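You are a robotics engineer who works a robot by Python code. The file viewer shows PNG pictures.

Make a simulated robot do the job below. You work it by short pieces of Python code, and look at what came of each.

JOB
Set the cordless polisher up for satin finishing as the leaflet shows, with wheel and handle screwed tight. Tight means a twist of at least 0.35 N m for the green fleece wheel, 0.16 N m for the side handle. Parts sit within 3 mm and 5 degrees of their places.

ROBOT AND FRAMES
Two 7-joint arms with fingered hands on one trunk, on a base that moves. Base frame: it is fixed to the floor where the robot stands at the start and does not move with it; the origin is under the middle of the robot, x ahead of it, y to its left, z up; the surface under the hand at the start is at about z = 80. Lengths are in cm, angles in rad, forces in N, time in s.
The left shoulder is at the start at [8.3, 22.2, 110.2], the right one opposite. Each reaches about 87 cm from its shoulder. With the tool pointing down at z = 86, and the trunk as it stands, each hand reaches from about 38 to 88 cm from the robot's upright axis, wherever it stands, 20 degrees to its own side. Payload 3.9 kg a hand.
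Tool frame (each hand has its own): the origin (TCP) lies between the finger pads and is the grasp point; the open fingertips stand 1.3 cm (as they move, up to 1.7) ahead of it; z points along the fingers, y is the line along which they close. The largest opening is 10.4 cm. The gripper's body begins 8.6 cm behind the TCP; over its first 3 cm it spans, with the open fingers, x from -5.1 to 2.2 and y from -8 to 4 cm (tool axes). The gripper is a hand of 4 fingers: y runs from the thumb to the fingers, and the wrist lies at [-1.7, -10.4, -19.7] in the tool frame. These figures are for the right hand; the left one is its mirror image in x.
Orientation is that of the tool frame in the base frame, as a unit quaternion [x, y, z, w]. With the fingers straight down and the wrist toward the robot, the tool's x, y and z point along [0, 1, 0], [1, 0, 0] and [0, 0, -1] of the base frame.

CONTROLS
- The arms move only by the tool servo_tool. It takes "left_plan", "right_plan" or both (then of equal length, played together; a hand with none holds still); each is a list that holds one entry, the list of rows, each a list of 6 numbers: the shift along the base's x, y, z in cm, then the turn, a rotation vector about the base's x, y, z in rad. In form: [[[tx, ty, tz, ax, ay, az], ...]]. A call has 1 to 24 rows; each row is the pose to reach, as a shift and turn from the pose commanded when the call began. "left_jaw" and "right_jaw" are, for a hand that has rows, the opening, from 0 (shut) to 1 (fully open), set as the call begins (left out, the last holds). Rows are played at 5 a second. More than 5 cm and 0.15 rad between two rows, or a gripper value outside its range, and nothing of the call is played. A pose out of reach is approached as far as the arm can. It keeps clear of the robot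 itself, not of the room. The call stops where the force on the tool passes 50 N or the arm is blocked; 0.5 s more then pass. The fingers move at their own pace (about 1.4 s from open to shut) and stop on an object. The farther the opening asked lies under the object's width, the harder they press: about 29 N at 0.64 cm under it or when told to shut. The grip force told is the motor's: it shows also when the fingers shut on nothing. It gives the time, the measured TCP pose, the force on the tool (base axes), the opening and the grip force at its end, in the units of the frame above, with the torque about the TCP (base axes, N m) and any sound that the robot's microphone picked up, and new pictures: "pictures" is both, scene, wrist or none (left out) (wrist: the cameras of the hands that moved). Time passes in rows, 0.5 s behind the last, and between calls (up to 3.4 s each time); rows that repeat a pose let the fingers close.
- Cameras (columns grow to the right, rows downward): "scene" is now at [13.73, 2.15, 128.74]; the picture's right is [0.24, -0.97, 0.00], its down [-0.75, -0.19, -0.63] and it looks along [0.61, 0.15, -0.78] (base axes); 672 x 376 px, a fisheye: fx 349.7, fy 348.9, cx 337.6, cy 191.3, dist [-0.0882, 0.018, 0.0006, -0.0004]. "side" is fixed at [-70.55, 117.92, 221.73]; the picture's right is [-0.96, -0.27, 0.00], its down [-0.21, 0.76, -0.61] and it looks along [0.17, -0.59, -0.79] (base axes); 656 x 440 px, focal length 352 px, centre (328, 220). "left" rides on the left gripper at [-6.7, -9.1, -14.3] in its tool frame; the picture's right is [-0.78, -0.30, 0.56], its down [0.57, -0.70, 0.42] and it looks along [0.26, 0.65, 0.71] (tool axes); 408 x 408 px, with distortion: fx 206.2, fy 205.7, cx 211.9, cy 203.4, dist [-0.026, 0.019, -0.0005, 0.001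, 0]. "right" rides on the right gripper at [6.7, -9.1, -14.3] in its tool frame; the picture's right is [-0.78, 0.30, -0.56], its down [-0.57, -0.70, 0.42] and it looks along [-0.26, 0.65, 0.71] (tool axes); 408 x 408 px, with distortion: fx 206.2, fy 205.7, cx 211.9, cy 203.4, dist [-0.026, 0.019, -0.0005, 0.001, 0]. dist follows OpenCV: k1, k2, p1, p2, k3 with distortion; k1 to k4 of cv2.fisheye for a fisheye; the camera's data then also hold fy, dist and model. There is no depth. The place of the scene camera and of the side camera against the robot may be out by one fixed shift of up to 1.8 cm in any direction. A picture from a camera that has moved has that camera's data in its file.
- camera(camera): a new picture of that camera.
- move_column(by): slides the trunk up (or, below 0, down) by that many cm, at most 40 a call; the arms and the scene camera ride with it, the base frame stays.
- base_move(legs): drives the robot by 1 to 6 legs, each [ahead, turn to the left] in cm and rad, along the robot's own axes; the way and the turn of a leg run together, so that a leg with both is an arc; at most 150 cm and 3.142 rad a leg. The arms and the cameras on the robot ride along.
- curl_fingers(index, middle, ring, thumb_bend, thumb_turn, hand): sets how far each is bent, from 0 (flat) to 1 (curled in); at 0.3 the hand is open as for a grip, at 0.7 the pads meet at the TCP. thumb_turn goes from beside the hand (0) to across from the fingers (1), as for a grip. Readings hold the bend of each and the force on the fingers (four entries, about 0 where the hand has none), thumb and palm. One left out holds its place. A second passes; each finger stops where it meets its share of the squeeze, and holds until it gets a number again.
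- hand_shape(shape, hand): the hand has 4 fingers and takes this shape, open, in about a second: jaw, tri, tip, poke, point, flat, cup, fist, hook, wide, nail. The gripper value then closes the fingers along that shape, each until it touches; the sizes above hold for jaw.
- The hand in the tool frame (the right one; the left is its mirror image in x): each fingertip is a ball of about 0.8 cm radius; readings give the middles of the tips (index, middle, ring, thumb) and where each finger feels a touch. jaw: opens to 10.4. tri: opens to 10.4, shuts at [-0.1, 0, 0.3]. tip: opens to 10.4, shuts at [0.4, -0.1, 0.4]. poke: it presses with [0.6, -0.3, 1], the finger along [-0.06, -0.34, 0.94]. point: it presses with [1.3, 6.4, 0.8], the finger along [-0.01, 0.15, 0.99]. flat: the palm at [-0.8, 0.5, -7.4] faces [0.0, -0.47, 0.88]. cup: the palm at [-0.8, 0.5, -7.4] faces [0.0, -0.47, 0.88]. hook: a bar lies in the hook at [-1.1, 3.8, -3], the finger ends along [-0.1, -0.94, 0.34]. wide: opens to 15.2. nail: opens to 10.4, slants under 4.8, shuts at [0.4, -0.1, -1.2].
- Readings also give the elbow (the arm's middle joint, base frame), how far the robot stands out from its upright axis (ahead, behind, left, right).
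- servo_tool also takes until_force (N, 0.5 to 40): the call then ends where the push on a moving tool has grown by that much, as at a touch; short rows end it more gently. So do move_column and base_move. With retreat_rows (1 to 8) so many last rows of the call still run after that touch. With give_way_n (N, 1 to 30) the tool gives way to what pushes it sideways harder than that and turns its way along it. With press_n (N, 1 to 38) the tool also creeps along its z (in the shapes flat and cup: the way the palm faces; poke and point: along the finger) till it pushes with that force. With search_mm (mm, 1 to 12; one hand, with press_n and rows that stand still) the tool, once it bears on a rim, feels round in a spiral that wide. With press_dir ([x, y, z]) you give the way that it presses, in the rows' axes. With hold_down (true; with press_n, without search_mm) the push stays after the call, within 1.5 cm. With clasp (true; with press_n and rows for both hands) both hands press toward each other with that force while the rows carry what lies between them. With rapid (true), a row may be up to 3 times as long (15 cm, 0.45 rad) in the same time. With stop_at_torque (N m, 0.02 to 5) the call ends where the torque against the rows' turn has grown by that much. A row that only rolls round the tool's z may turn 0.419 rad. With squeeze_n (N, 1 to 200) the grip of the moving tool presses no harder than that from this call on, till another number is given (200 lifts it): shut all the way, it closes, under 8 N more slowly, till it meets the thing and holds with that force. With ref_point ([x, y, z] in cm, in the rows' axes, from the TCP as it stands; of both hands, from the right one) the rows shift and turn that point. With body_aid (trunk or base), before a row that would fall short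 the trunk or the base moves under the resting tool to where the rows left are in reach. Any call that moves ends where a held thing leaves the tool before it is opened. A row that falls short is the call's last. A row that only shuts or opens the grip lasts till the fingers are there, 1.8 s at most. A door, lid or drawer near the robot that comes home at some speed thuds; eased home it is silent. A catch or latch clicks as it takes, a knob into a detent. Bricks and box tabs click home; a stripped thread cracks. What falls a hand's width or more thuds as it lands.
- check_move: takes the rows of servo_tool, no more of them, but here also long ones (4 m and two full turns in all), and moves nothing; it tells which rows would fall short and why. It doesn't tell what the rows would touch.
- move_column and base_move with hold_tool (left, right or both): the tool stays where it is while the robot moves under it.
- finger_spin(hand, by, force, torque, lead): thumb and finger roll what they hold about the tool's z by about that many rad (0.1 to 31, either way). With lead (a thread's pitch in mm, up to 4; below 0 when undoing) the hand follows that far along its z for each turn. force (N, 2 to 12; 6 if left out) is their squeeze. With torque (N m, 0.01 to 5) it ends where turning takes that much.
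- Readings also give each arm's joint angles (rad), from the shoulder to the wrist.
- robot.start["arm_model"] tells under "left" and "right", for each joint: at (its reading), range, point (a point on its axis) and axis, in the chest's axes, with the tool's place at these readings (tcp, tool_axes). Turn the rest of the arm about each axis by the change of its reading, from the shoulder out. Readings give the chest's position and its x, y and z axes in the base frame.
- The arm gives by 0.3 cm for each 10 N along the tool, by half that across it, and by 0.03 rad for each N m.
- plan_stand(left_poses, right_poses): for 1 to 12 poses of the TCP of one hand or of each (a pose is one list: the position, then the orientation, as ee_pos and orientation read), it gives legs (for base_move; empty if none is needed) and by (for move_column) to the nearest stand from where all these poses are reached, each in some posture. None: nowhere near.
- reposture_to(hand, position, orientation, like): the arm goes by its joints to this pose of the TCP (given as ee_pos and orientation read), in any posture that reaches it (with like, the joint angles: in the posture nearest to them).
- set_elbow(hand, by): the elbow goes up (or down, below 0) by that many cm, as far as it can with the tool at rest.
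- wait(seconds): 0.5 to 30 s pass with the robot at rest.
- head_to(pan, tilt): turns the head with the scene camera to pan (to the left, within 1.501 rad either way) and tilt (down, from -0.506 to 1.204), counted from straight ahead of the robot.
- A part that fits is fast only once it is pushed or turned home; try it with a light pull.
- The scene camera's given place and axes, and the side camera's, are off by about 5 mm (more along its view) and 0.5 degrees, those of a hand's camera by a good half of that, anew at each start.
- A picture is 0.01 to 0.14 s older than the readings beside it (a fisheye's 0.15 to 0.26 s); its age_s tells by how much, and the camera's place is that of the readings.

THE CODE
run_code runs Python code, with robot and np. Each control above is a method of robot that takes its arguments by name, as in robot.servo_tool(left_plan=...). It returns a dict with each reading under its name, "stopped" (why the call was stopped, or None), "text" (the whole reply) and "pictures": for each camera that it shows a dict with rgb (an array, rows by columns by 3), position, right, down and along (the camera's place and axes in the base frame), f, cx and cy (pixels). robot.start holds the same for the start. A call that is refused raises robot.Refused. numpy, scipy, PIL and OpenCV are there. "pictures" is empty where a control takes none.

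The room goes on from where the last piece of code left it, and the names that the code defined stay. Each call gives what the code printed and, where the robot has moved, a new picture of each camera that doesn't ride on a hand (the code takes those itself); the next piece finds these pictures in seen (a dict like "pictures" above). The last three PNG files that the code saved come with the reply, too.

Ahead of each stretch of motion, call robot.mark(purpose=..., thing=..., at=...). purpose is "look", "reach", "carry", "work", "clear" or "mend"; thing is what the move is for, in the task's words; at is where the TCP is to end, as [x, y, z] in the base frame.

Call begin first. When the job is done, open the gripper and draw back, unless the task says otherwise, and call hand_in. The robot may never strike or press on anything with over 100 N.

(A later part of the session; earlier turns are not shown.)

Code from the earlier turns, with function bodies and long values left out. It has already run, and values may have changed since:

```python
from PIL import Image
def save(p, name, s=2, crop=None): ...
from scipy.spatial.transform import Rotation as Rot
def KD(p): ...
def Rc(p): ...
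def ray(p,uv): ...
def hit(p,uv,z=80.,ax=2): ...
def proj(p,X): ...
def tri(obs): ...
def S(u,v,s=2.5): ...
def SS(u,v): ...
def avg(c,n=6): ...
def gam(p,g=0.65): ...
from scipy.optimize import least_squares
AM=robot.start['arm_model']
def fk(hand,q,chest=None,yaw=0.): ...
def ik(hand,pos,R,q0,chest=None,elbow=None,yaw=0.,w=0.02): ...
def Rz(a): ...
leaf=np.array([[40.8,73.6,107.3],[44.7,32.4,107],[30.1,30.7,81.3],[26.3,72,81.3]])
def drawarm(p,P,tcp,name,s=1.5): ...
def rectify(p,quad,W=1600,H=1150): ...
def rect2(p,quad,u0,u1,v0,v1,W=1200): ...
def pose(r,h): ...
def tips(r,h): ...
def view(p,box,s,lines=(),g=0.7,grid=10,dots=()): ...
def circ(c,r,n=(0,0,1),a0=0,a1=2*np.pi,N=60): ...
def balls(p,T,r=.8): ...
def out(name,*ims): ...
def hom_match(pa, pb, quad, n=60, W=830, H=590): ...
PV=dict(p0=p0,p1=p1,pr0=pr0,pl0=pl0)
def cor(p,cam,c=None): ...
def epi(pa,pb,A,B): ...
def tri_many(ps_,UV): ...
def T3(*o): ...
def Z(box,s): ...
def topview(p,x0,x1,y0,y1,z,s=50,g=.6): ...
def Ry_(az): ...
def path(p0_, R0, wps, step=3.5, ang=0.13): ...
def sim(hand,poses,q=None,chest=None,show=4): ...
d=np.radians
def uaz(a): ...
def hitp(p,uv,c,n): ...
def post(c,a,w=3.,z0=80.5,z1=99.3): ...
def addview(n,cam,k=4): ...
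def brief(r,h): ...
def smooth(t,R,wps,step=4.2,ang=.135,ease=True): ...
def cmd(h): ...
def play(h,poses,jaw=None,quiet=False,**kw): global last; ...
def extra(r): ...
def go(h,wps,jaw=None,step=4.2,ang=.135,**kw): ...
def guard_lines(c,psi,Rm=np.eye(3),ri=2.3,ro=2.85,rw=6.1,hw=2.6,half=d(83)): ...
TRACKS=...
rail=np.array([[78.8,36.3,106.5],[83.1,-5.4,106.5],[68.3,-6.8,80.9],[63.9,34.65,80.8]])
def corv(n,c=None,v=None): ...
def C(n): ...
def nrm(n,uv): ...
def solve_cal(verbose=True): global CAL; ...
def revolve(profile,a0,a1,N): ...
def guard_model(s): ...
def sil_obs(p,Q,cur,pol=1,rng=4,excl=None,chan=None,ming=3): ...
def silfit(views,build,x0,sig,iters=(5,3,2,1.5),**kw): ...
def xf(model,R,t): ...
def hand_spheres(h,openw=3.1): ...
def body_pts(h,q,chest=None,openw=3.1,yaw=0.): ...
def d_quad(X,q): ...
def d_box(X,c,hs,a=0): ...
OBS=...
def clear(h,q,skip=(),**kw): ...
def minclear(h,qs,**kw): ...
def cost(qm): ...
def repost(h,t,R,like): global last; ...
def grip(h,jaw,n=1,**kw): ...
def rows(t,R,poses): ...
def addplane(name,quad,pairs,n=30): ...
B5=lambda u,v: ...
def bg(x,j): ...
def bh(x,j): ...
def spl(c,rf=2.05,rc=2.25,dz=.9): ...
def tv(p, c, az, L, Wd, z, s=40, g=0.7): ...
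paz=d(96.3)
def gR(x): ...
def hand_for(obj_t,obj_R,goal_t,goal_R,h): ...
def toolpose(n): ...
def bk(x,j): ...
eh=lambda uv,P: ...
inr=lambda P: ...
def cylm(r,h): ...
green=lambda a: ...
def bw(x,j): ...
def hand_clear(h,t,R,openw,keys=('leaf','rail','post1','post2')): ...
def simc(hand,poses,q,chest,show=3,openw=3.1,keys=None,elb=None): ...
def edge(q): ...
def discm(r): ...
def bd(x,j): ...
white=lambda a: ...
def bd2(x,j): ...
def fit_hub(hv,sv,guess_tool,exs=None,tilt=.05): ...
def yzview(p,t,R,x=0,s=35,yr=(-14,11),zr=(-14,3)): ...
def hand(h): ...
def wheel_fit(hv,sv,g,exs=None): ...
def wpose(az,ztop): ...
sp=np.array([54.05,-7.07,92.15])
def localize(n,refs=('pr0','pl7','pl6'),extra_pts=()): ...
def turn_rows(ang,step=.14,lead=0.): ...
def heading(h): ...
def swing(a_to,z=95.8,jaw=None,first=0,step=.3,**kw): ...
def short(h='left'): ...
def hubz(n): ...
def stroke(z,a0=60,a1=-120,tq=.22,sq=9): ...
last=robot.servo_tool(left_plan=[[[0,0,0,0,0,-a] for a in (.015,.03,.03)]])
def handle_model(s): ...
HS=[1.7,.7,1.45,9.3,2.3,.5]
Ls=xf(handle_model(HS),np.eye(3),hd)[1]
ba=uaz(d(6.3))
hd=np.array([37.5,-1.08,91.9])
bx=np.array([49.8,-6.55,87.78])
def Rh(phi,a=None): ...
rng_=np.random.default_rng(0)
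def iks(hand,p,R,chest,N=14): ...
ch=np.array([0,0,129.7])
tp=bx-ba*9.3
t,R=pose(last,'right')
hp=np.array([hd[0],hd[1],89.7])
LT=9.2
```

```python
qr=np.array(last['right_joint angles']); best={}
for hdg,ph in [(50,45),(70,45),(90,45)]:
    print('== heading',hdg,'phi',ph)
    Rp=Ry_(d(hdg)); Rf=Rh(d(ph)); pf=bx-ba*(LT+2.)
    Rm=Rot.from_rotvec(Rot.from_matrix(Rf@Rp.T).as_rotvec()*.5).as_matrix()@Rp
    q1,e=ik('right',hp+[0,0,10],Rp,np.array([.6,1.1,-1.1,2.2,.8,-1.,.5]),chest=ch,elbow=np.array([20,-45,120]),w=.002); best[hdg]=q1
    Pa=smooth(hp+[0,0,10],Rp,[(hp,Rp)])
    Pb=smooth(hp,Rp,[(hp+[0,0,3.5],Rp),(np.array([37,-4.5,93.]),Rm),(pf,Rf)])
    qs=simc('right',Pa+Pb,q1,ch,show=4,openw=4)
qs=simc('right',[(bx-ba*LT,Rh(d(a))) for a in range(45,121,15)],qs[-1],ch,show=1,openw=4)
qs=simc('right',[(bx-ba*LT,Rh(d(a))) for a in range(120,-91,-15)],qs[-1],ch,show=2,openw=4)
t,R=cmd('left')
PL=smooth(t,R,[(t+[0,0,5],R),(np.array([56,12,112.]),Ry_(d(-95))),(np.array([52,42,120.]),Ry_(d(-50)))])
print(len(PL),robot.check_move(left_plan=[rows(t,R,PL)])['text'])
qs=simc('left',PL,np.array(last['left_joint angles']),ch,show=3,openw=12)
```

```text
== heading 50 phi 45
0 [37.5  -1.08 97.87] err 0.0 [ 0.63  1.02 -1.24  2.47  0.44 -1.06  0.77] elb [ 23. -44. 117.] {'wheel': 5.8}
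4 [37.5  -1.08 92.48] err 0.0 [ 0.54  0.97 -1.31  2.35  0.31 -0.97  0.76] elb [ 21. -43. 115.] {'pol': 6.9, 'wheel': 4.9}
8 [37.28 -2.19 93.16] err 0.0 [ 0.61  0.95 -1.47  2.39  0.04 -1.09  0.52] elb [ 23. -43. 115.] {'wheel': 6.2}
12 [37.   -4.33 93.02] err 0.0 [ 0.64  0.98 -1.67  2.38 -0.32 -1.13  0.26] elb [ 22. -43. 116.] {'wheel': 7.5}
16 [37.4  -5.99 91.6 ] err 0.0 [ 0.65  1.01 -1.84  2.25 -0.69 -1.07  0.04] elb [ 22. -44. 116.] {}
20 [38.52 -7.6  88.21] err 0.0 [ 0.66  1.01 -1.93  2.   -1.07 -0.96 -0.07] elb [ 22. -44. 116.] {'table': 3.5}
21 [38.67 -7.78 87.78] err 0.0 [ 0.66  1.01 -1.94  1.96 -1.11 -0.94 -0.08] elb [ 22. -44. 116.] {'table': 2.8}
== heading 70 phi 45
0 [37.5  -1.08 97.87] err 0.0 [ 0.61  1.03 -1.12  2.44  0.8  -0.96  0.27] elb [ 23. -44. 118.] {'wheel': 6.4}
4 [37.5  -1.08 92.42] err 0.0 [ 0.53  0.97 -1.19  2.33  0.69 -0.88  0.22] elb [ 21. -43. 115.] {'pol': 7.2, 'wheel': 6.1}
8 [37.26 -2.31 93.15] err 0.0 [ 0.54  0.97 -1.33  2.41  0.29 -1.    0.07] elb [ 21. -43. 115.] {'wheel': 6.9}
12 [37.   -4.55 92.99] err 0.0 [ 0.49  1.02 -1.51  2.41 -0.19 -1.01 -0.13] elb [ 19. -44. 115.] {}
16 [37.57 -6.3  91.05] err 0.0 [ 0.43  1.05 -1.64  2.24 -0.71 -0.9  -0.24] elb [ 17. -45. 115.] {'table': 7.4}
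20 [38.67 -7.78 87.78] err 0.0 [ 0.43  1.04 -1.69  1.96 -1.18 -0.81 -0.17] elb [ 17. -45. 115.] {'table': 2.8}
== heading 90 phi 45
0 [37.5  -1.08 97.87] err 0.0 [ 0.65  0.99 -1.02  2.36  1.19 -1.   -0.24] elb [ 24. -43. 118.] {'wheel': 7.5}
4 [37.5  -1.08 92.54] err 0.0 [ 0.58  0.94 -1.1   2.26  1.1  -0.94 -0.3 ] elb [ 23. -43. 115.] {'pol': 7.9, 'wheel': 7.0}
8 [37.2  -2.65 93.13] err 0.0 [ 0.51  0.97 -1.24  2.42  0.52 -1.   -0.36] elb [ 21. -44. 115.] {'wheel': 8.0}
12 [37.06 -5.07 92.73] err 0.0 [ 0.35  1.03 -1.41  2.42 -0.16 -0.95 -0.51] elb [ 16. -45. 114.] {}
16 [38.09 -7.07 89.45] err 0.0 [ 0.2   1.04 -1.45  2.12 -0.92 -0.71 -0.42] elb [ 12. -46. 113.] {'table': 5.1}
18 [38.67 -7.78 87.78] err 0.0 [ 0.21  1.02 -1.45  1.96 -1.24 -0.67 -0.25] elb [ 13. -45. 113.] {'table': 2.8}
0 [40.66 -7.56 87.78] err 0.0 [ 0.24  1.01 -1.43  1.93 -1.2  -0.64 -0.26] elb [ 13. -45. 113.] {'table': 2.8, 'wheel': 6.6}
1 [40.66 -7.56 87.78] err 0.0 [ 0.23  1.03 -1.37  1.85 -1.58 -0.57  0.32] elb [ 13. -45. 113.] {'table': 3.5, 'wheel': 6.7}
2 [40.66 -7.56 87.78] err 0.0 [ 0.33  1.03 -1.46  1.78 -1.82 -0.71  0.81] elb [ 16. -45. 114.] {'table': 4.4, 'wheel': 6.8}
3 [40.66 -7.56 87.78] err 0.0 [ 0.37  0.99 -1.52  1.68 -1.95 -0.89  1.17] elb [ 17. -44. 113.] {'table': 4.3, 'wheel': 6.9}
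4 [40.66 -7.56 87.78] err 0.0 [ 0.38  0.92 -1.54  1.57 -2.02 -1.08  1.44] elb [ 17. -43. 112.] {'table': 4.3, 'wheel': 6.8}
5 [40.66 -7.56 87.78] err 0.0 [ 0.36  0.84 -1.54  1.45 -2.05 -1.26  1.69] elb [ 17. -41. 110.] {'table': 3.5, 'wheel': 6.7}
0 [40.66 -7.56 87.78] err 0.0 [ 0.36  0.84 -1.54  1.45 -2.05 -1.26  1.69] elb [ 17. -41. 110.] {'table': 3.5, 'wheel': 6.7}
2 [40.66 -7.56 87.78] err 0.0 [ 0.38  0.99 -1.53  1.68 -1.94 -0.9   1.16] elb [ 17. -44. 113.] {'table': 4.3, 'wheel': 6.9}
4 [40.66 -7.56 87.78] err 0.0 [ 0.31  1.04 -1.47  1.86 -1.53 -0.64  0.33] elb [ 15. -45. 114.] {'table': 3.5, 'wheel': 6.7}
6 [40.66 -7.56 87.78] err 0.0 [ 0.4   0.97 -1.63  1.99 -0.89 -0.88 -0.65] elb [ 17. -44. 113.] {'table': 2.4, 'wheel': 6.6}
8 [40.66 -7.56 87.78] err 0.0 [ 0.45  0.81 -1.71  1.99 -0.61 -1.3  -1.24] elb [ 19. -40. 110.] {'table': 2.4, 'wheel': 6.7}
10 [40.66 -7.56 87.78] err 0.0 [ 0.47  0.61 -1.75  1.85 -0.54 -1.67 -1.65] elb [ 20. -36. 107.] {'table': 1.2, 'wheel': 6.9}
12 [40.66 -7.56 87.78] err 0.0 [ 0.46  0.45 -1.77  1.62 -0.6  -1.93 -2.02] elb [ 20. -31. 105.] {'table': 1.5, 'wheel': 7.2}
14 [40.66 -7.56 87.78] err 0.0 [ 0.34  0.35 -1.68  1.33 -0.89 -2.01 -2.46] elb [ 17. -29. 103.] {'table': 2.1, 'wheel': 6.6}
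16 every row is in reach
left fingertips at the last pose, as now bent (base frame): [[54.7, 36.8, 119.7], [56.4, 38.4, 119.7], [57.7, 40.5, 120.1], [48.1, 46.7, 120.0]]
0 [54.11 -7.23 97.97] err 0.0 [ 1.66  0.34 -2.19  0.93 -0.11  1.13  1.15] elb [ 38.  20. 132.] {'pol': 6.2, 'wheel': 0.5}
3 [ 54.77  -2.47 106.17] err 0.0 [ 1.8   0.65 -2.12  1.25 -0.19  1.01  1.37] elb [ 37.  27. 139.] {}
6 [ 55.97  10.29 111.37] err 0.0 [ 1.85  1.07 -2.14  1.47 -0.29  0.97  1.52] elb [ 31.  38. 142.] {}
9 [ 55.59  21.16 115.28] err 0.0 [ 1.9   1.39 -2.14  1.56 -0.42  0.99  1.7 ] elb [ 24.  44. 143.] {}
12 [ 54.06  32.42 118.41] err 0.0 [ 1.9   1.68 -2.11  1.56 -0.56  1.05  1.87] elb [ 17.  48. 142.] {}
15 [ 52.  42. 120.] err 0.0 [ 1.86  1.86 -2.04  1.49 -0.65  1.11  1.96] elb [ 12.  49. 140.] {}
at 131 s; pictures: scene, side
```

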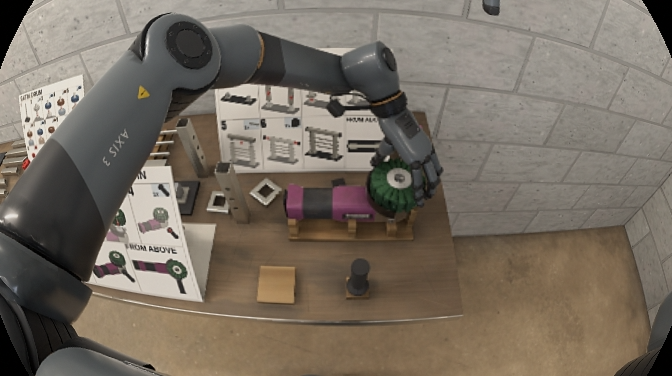

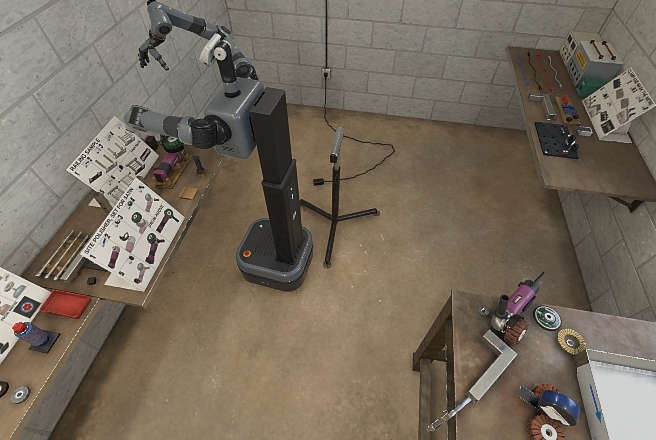

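```python
robot.mark(purpose='clear',thing='green fleece wheel',at=[52.,42.,120.])
grip('left',.8,quiet=True); short()
t,R=cmd('left')
go('left',[(t+[0,0,5],R),(np.array([56,12,112.]),Ry_(d(-95))),(np.array([52,42,120.]),Ry_(d(-50)))])
addview('p24','scene',6);addview('pr5','right',6)
localize('p24',refs=('pr0','pl6','pl0')); localize('pr5',refs=('pr0','pl6')); localize('p2',refs=('pr0','pl6','pl0')); localize('pr1',refs=('pr0','pl6'))
Image.fromarray(np.vstack([tv(C(n),sp,paz,(-7,25),(-7,5),88) for n in ['p2','p24','pr1','pr5']])).save('a.png')
for h_ in [70]:
    for s in np.linspace(0,1,11):
        q=qr+(best[h_]-qr)*s; t,R,P=fk('right',q,ch); print(t,R[:,2],P[3].round(0),P[5].round(0),round(min(clear('right',q,chest=ch,openw=10).values()),1))
```

```text
t 131.9 pos [54.06, -7.13, 95.69] head -130 F [-0.3, 0.8, 0.3] T [-0.03, 0.02, 0.0] open 12.13 ff [0.0, 0.1, 0.0, 0.0, 0.0, 0.1] q [1.642, 0.311, -2.218, 0.908, -0.089, 1.121, 1.11] None
  >> left joints allow a turn about the tool's z of: [0.524, -2.967]
stopped None t 135.6
  ee_pos [52.04, 42.15, 119.8]
  orientation [0.94, 0.342, -0.001, -0.001]
  force [-0.5, -0.4, 0.2]
  wrist_torque [0.02, -0.03, 0.0]
  opening 12.13
  grasp_force 0.0
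  finger forces [0.0, 0.1, 0.0, 0.1, 0.0, 0.1]
  joint angles [1.923, 1.857, -2.096, 1.484, -0.653, 1.121, 1.965]
  elbow [12.4, 49.18, 139.77]
  chest [0.06, 0.02, 129.04]
  >> left joints allow a turn about the tool's z of: [5.236, -0.698]
p24 112 drot mrad [-0.18 -0.29 -0.12] dpos [-0.06  0.01  0.02] res 0.07597688089644805
pr5 76 drot mrad [ 0.1  -0.5  -1.64] dpos [-0.21  0.02  0.06] res 0.044928153580883645
p2 114 drot mrad [ 0.12 -0.64 -0.63] dpos [-0.02  0.06  0.02] res 0.06048708344159337
pr1 76 drot mrad [-0.62  0.54 -0.37] dpos [-0.02 -0.08 -0.  ] res 0.033831461166244026
[ 49.39 -10.75 137.06] [-0.  0. -1.] [ 30. -41. 140.] [ 39. -12. 157.] 39.7
[ 45.65  -2.57 133.85] [-0.19  0.35 -0.92] [ 30. -41. 137.] [ 39. -12. 153.] 34.3
[ 40.7    4.06 133.97] [-0.42  0.65 -0.63] [ 30. -41. 135.] [ 39. -12. 150.] 32.5
[ 37.34   8.35 137.03] [-0.52  0.84 -0.17] [ 30. -42. 133.] [ 40. -12. 146.] 33.1
[ 37.61  10.21 140.9 ] [-0.36  0.88  0.3 ] [ 30. -42. 131.] [ 40. -12. 143.] 34.2
[ 41.69  10.12 142.62] [0.04 0.81 0.58] [ 29. -43. 129.] [ 40. -12. 140.] 34.8
[ 47.65   8.76 139.81] [0.52 0.67 0.52] [ 28. -43. 126.] [ 41. -12. 136.] 33.5
[ 52.32   6.77 131.92] [0.85 0.51 0.14] [ 27. -43. 124.] [ 40. -12. 132.] 25.9
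[ 52.78   4.49 120.55] [ 0.86  0.34 -0.39] [ 26. -44. 122.] [ 40. -12. 128.] 21.5
[ 47.62   1.93 108.74] [ 0.53  0.17 -0.83] [ 25. -44. 120.] [ 38. -12. 123.] 10.2
[37.5  -1.08 99.7 ] [ 0.  0. -1.] [ 23. -44. 119.] [ 36. -11. 119.] 7.3
at 136 s; pictures: scene, side, a.png
```

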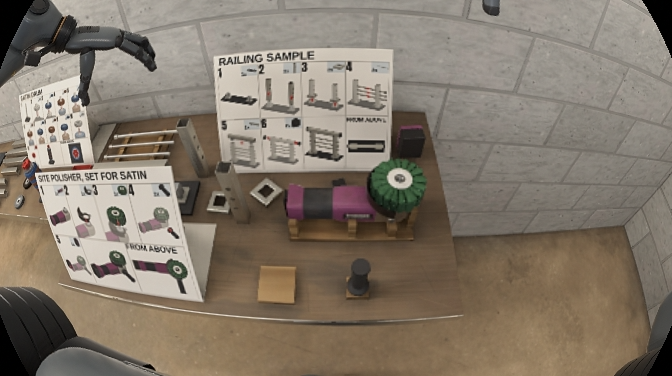

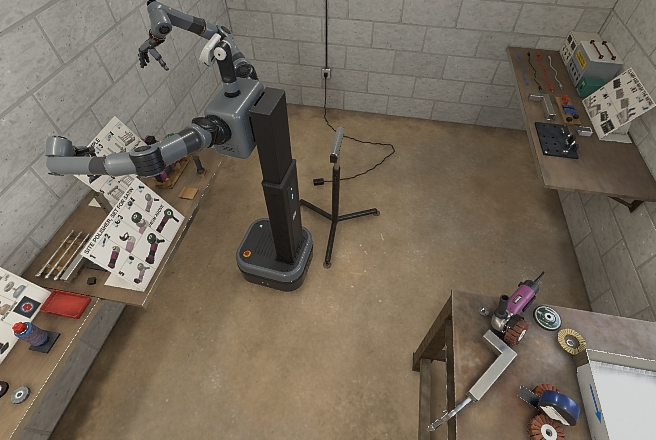

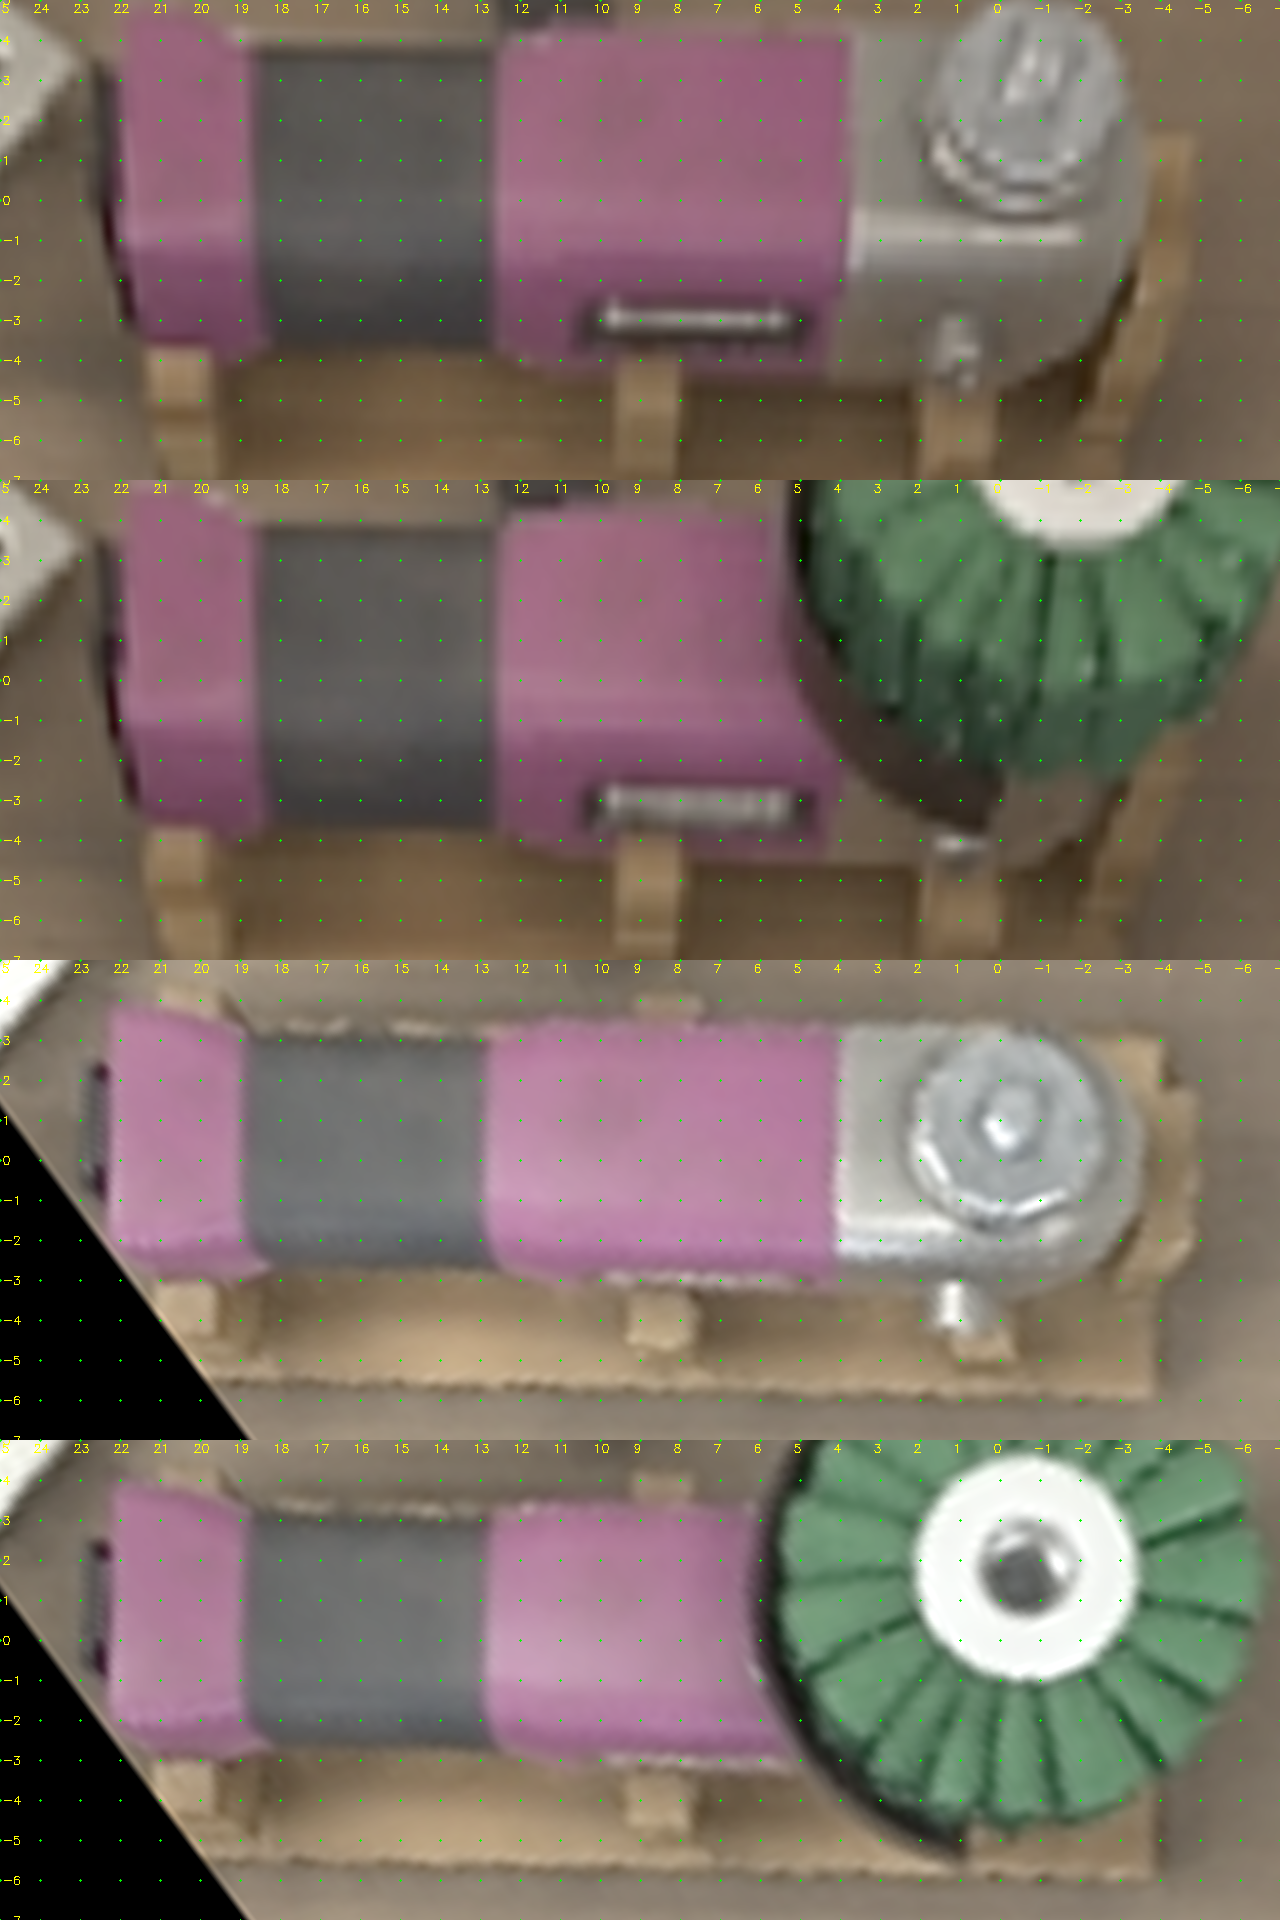

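```python
ch=np.array(last['chest position']); Rp=Ry_(d(70)); hp=np.array([hd[0],hd[1],88.4])
pre=hp+[0,0,11]
q1,e=ik('right',pre,Rp,best[70],chest=ch,elbow=np.array([20,-45,118]),w=.002); print(q1,e)
robot.mark(purpose='reach',thing='side handle',at=[float(v) for v in hp])
repost('right',pre,Rp,q1)
addview('pr6','right',5)
HS=[1.6,.5,1.45,9.2,2.15,.4]
Ls=xf(handle_model(HS),np.eye(3),hd)[1]+[circ(bx,.75,ba),circ(bx,.35,ba)]
out('a.png',view(C('pr6'),(0,0,408,408),3,Ls,g=.7,grid=20))
```

```text
[ 0.6   1.03 -1.04  2.47  0.85 -1.02  0.26] 0.001598298352905257
stopped None t 139.6
  ee_pos [37.35, -1.03, 99.35]
  orientation [0.174, 0.985, 0.001, 0.0]
  force [-0.6, 0.3, -1.0]
  wrist_torque [0.02, -0.01, -0.01]
  opening 10.39
  grasp_force 0.0
  finger forces [0.1, 0.1, 0.0, 0.0, 0.0, 0.0]
  joint angles [0.581, 1.018, -1.023, 2.477, 0.846, -1.035, 0.253]
  elbow [22.44, -44.14, 116.35]
  chest [0.04, -0.17, 128.91]
at 140 s; pictures: scene, side, a.png
```

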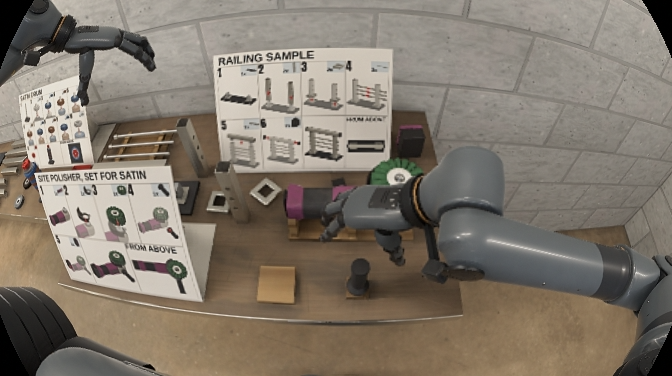

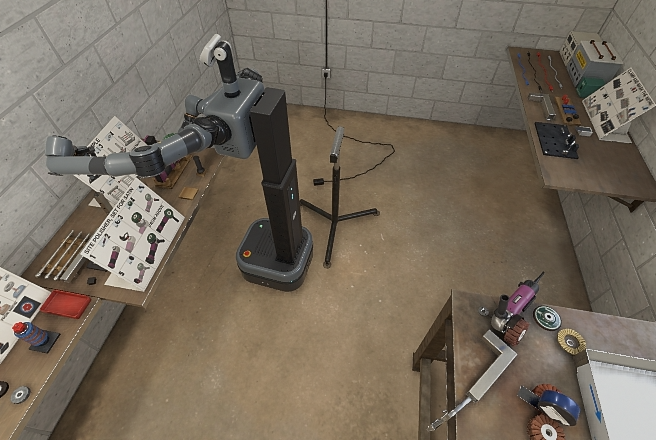

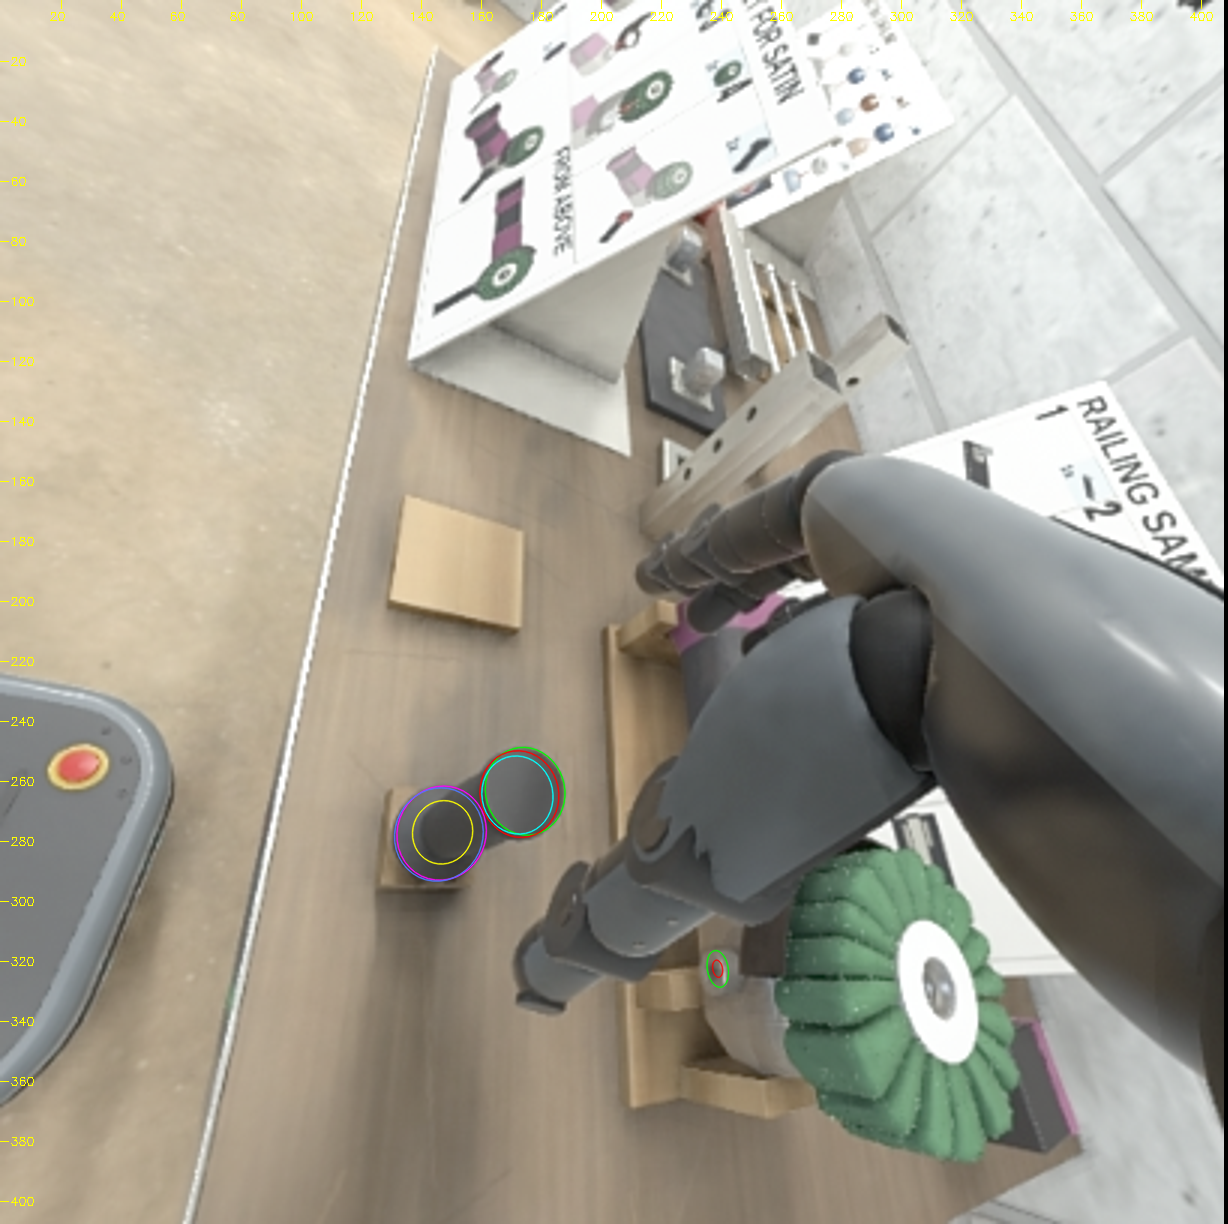

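```python
hp=np.array([hd[0],hd[1],88.4])-Rp@np.array([-.1,0,0])
go('right',[(hp,Rp)],jaw=.55,step=3.2)
addview('pr7','right',6)
if not last['stopped'] and max(last['right_finger forces'])<1:
    grip('right',0.); hand('right')
addview('pr8','right',6)
out('a.png',view(C('pr7'),(130,190,330,370),4,Ls,g=.7,grid=20),view(C('pr8'),(130,190,330,370),4,Ls,g=.7,grid=20))
```

```text
stopped None t 141.0
  ee_pos [37.47, -1.17, 88.55]
  orientation [0.173, 0.985, 0.001, 0.0]
  force [0.3, 0.1, -0.7]
  wrist_torque [-0.01, 0.0, 0.0]
  opening 5.43
  grasp_force 0.1
  finger forces [0.1, 0.1, 0.0, 0.0, 0.1, 0.0]
  joint angles [0.438, 0.918, -1.173, 2.255, 0.63, -0.857, 0.155]
  elbow [19.51, -42.39, 112.41]
  chest [0.05, -0.18, 128.91]
  >> right joints allow a turn about the tool's z of: [2.269, -3.84]
stopped None t 142.9
  ee_pos [37.47, -1.16, 88.58]
  orientation [0.173, 0.985, 0.002, 0.001]
  force [-0.4, 0.7, 0.0]
  wrist_torque [0.02, 0.01, -0.03]
  opening 2.14
  grasp_force 21.3
  finger forces [9.2, 5.7, 0.0, 0.0, 15.4, 0.1]
  joint angles [0.438, 0.918, -1.173, 2.257, 0.63, -0.857, 0.157]
  elbow [19.51, -42.39, 112.41]
  chest [0.05, -0.18, 128.91]
  >> right joints allow a turn about the tool's z of: [2.269, -3.84]
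 tips [[0.81, 1.78, 0.45], [-1.21, 1.86, 0.39], [-3.1, 1.27, -0.03], [0.01, -1.95, 0.35]] 
 bend [0.62, 0.61, 0.66, 0.62, 1.0] touch [[0.46, 1.51, 0.4], [-0.91, 1.38, 0.39], None, [0.04, -1.36, 0.26]] ff [9.2, 5.7, 0.0, 0.0, 15.4, 0.1] grip 21.3
at 143 s; pictures: scene, side, a.png
```

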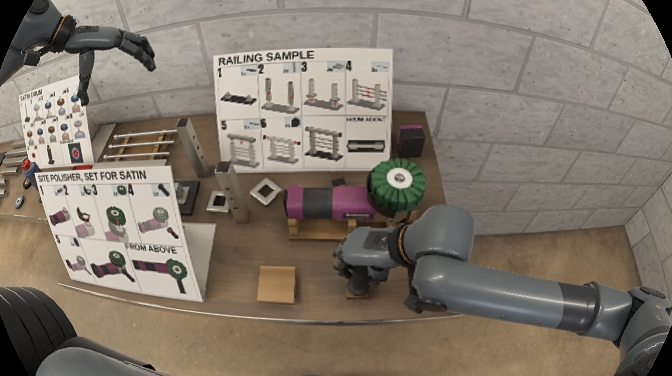

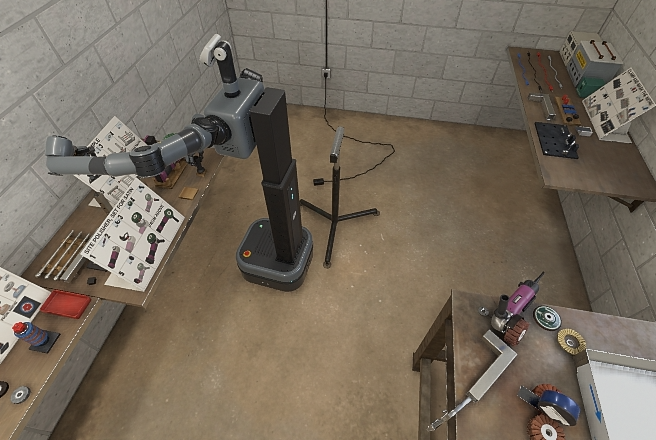

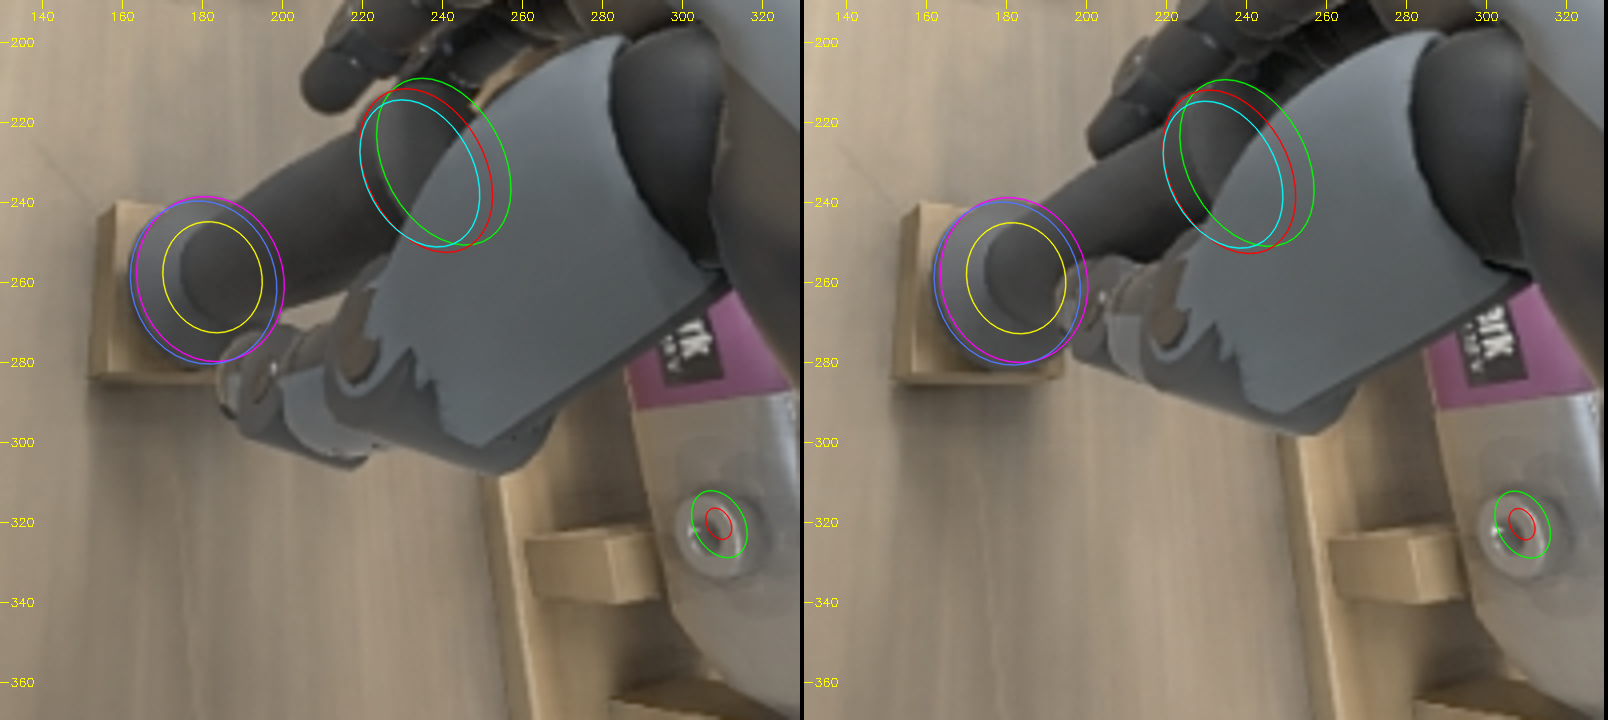

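```python
addplane('rail',rail,[('pr0','pr7'),('pl7','pr7'),('pr0','pr6')]); addplane('leaf',leaf,[('p1','pr6'),('p1','pr7'),('p2','pr7')])
out('a.png',view(PV['pr7'],(285,298,335,348),16,g=.8,grid=5),view(PV['pr6'],(222,305,257,340),22,g=.8,grid=5))
out('b.png',view(PV['pr7'],(0,0,408,408),3,g=.8,grid=20))
```

```text
pr0 pr7 6; pl7 pr7 9; pr0 pr6 1; p1 pr6 30; p1 pr7 13; p2 pr7 13;
at 143 s; pictures: a.png, b.png
```

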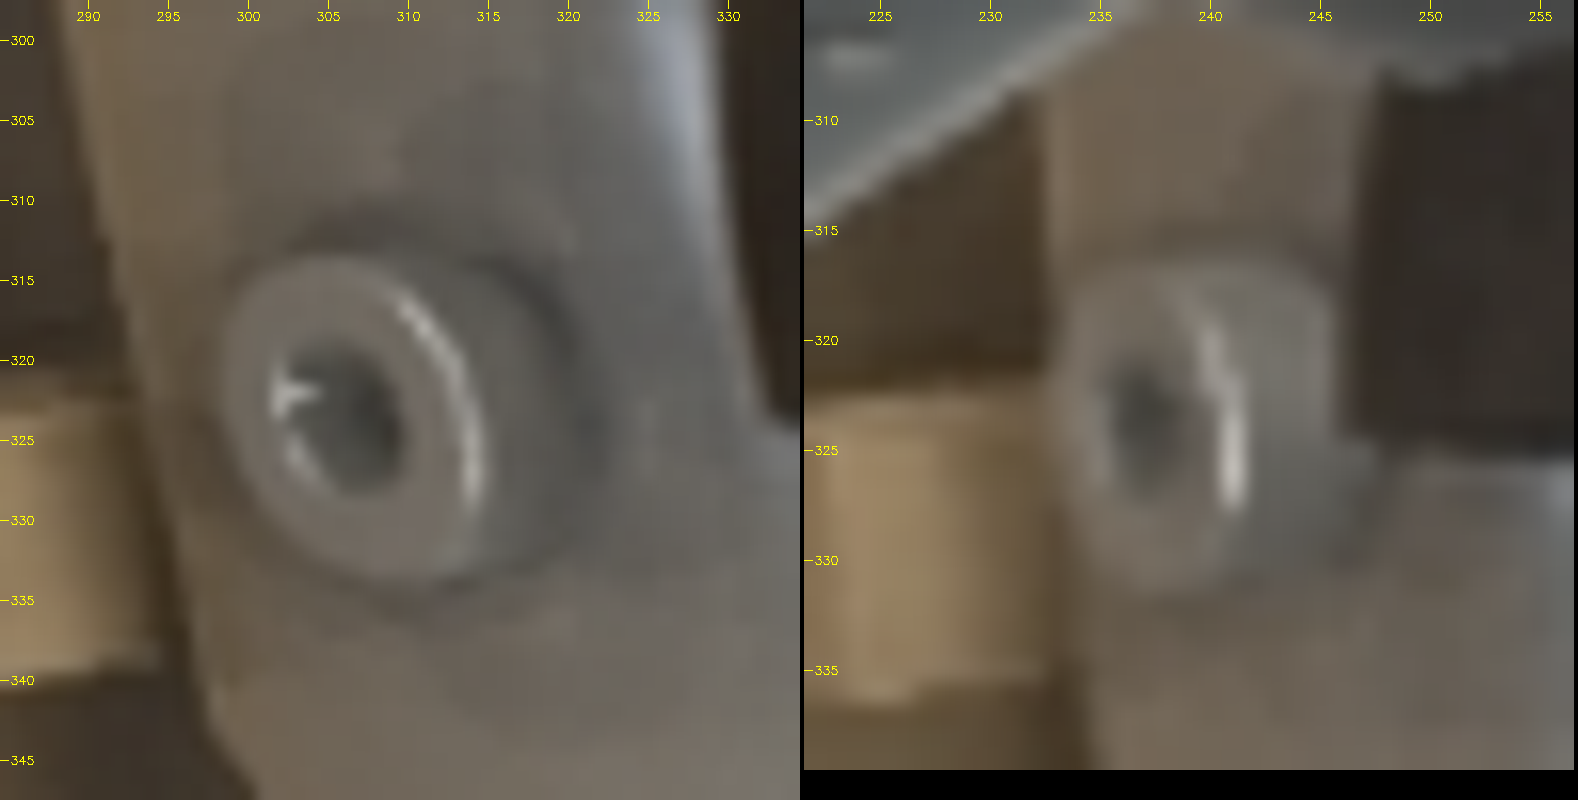

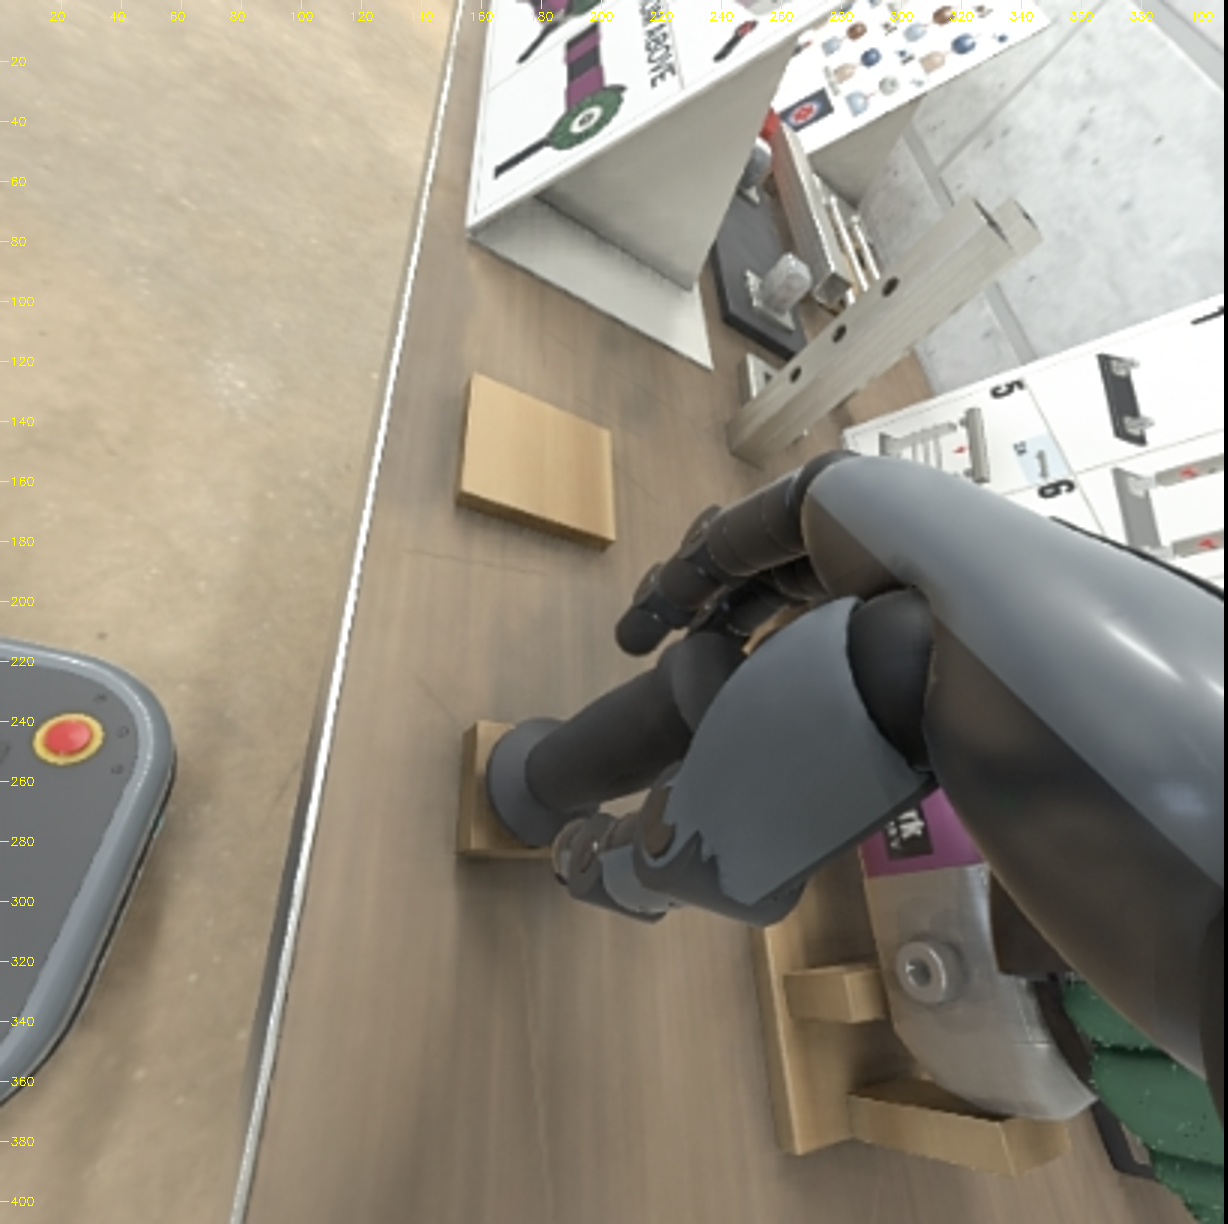

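```python
TRACKS[1]=[('p0',(444.3,189.7)),('pr0',(106.7,273.7)),('pl6',(336.6,235.0)),('pr7',(305.8,323.5)),('pr6',(237.2,324.1))]
TRACKS[4]+=[('pr7',S(471,372,3)),('pr6',S(404,495,3))]
TRACKS[5]+=[('pr7',S(612,431,3)),('pr6',S(523,530,3))]
TRACKS[3]+=[('pr7',S(711,370,3)),('pr6',S(630,456,3))]
VS=np.array([.0012]*3+[.08]*3)
solve_cal()
for t_ in TRACKS: print(T3(*t_))
bx=T3(*TRACKS[1])[0]; print((bx-sp)@uaz(paz),(bx-sp)@ba)
Lb=[circ(bx,.88,ba),circ(bx,.42,ba)]
out('c.png',view(C('pr7'),(285,298,335,348),10,Lb),view(C('pr6'),(222,305,257,340),14,Lb),view(C('p0'),(430,175,460,205),14,Lb),view(C('pl6'),(320,220,355,250),12,Lb,g=.7))
```

```text
cal/sig [-0.09  0.82  0.69  0.97  0.97 -0.38 -1.87 -1.22  0.32 -1.37 -0.67 -1.13 -0.49 -0.02 -1.19 -0.65  0.29  1.73  0.36  0.1  -0.68]
post sd [0.31 0.35 0.27 0.53 0.78 0.55 0.5  0.45 0.42 0.43 0.38 0.34 0.58 0.43 0.44 0.47 0.49 0.37 0.18 0.22 0.4 ]
{'p0': 0.5, 'p1': 1.1, 'p2': 1.1, 'p3': 0.3, 'pl0': 0.5, 'pl1': 0.6, 'pl2': 0.7, 'pl3': 0.7, 'pl4': 0.6, 'pl6': 0.7, 'pl7': 0.9, 'pr0': 0.6, 'pr1': 0.7, 'pr6': 0.6, 'pr7': 0.6}
[0.05, 0.13, 0.04, 0.07, 0.09, 0.06, 0.08, 0.09, 0.06, 0.03, 0.03, 0.06, 0.05, 0.07, 0.06, 0.09, 0.05, 0.11, 0.15, 0.04, 0.08, 0.06, 0.05, 0.09, 0.22, 0.27, 0.26, 0.23, 0.19, 0.25, 0.17, 0.24, 0.17]
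(array([ 49.47, -12.27,  81.38]), np.float64(0.5))
(array([49.92, -6.62, 87.39]), np.float64(0.7))
(array([ 92.09, -17.57,  80.76]), np.float64(0.9))
(array([49.04, 32.25, 80.26]), np.float64(0.6))
(array([32.2 , 18.64, 80.95]), np.float64(0.9))
(array([40.11, 19.36, 81.13]), np.float64(1.0))
(array([36.14, 19.54, 81.83]), np.float64(0.4))
(array([42.58, 15.44, 84.43]), np.float64(0.5))
(array([47.18, 14.34, 80.88]), np.float64(0.3))
0.9013387465104166 -4.057575564882016
at 143 s; pictures: c.png
```

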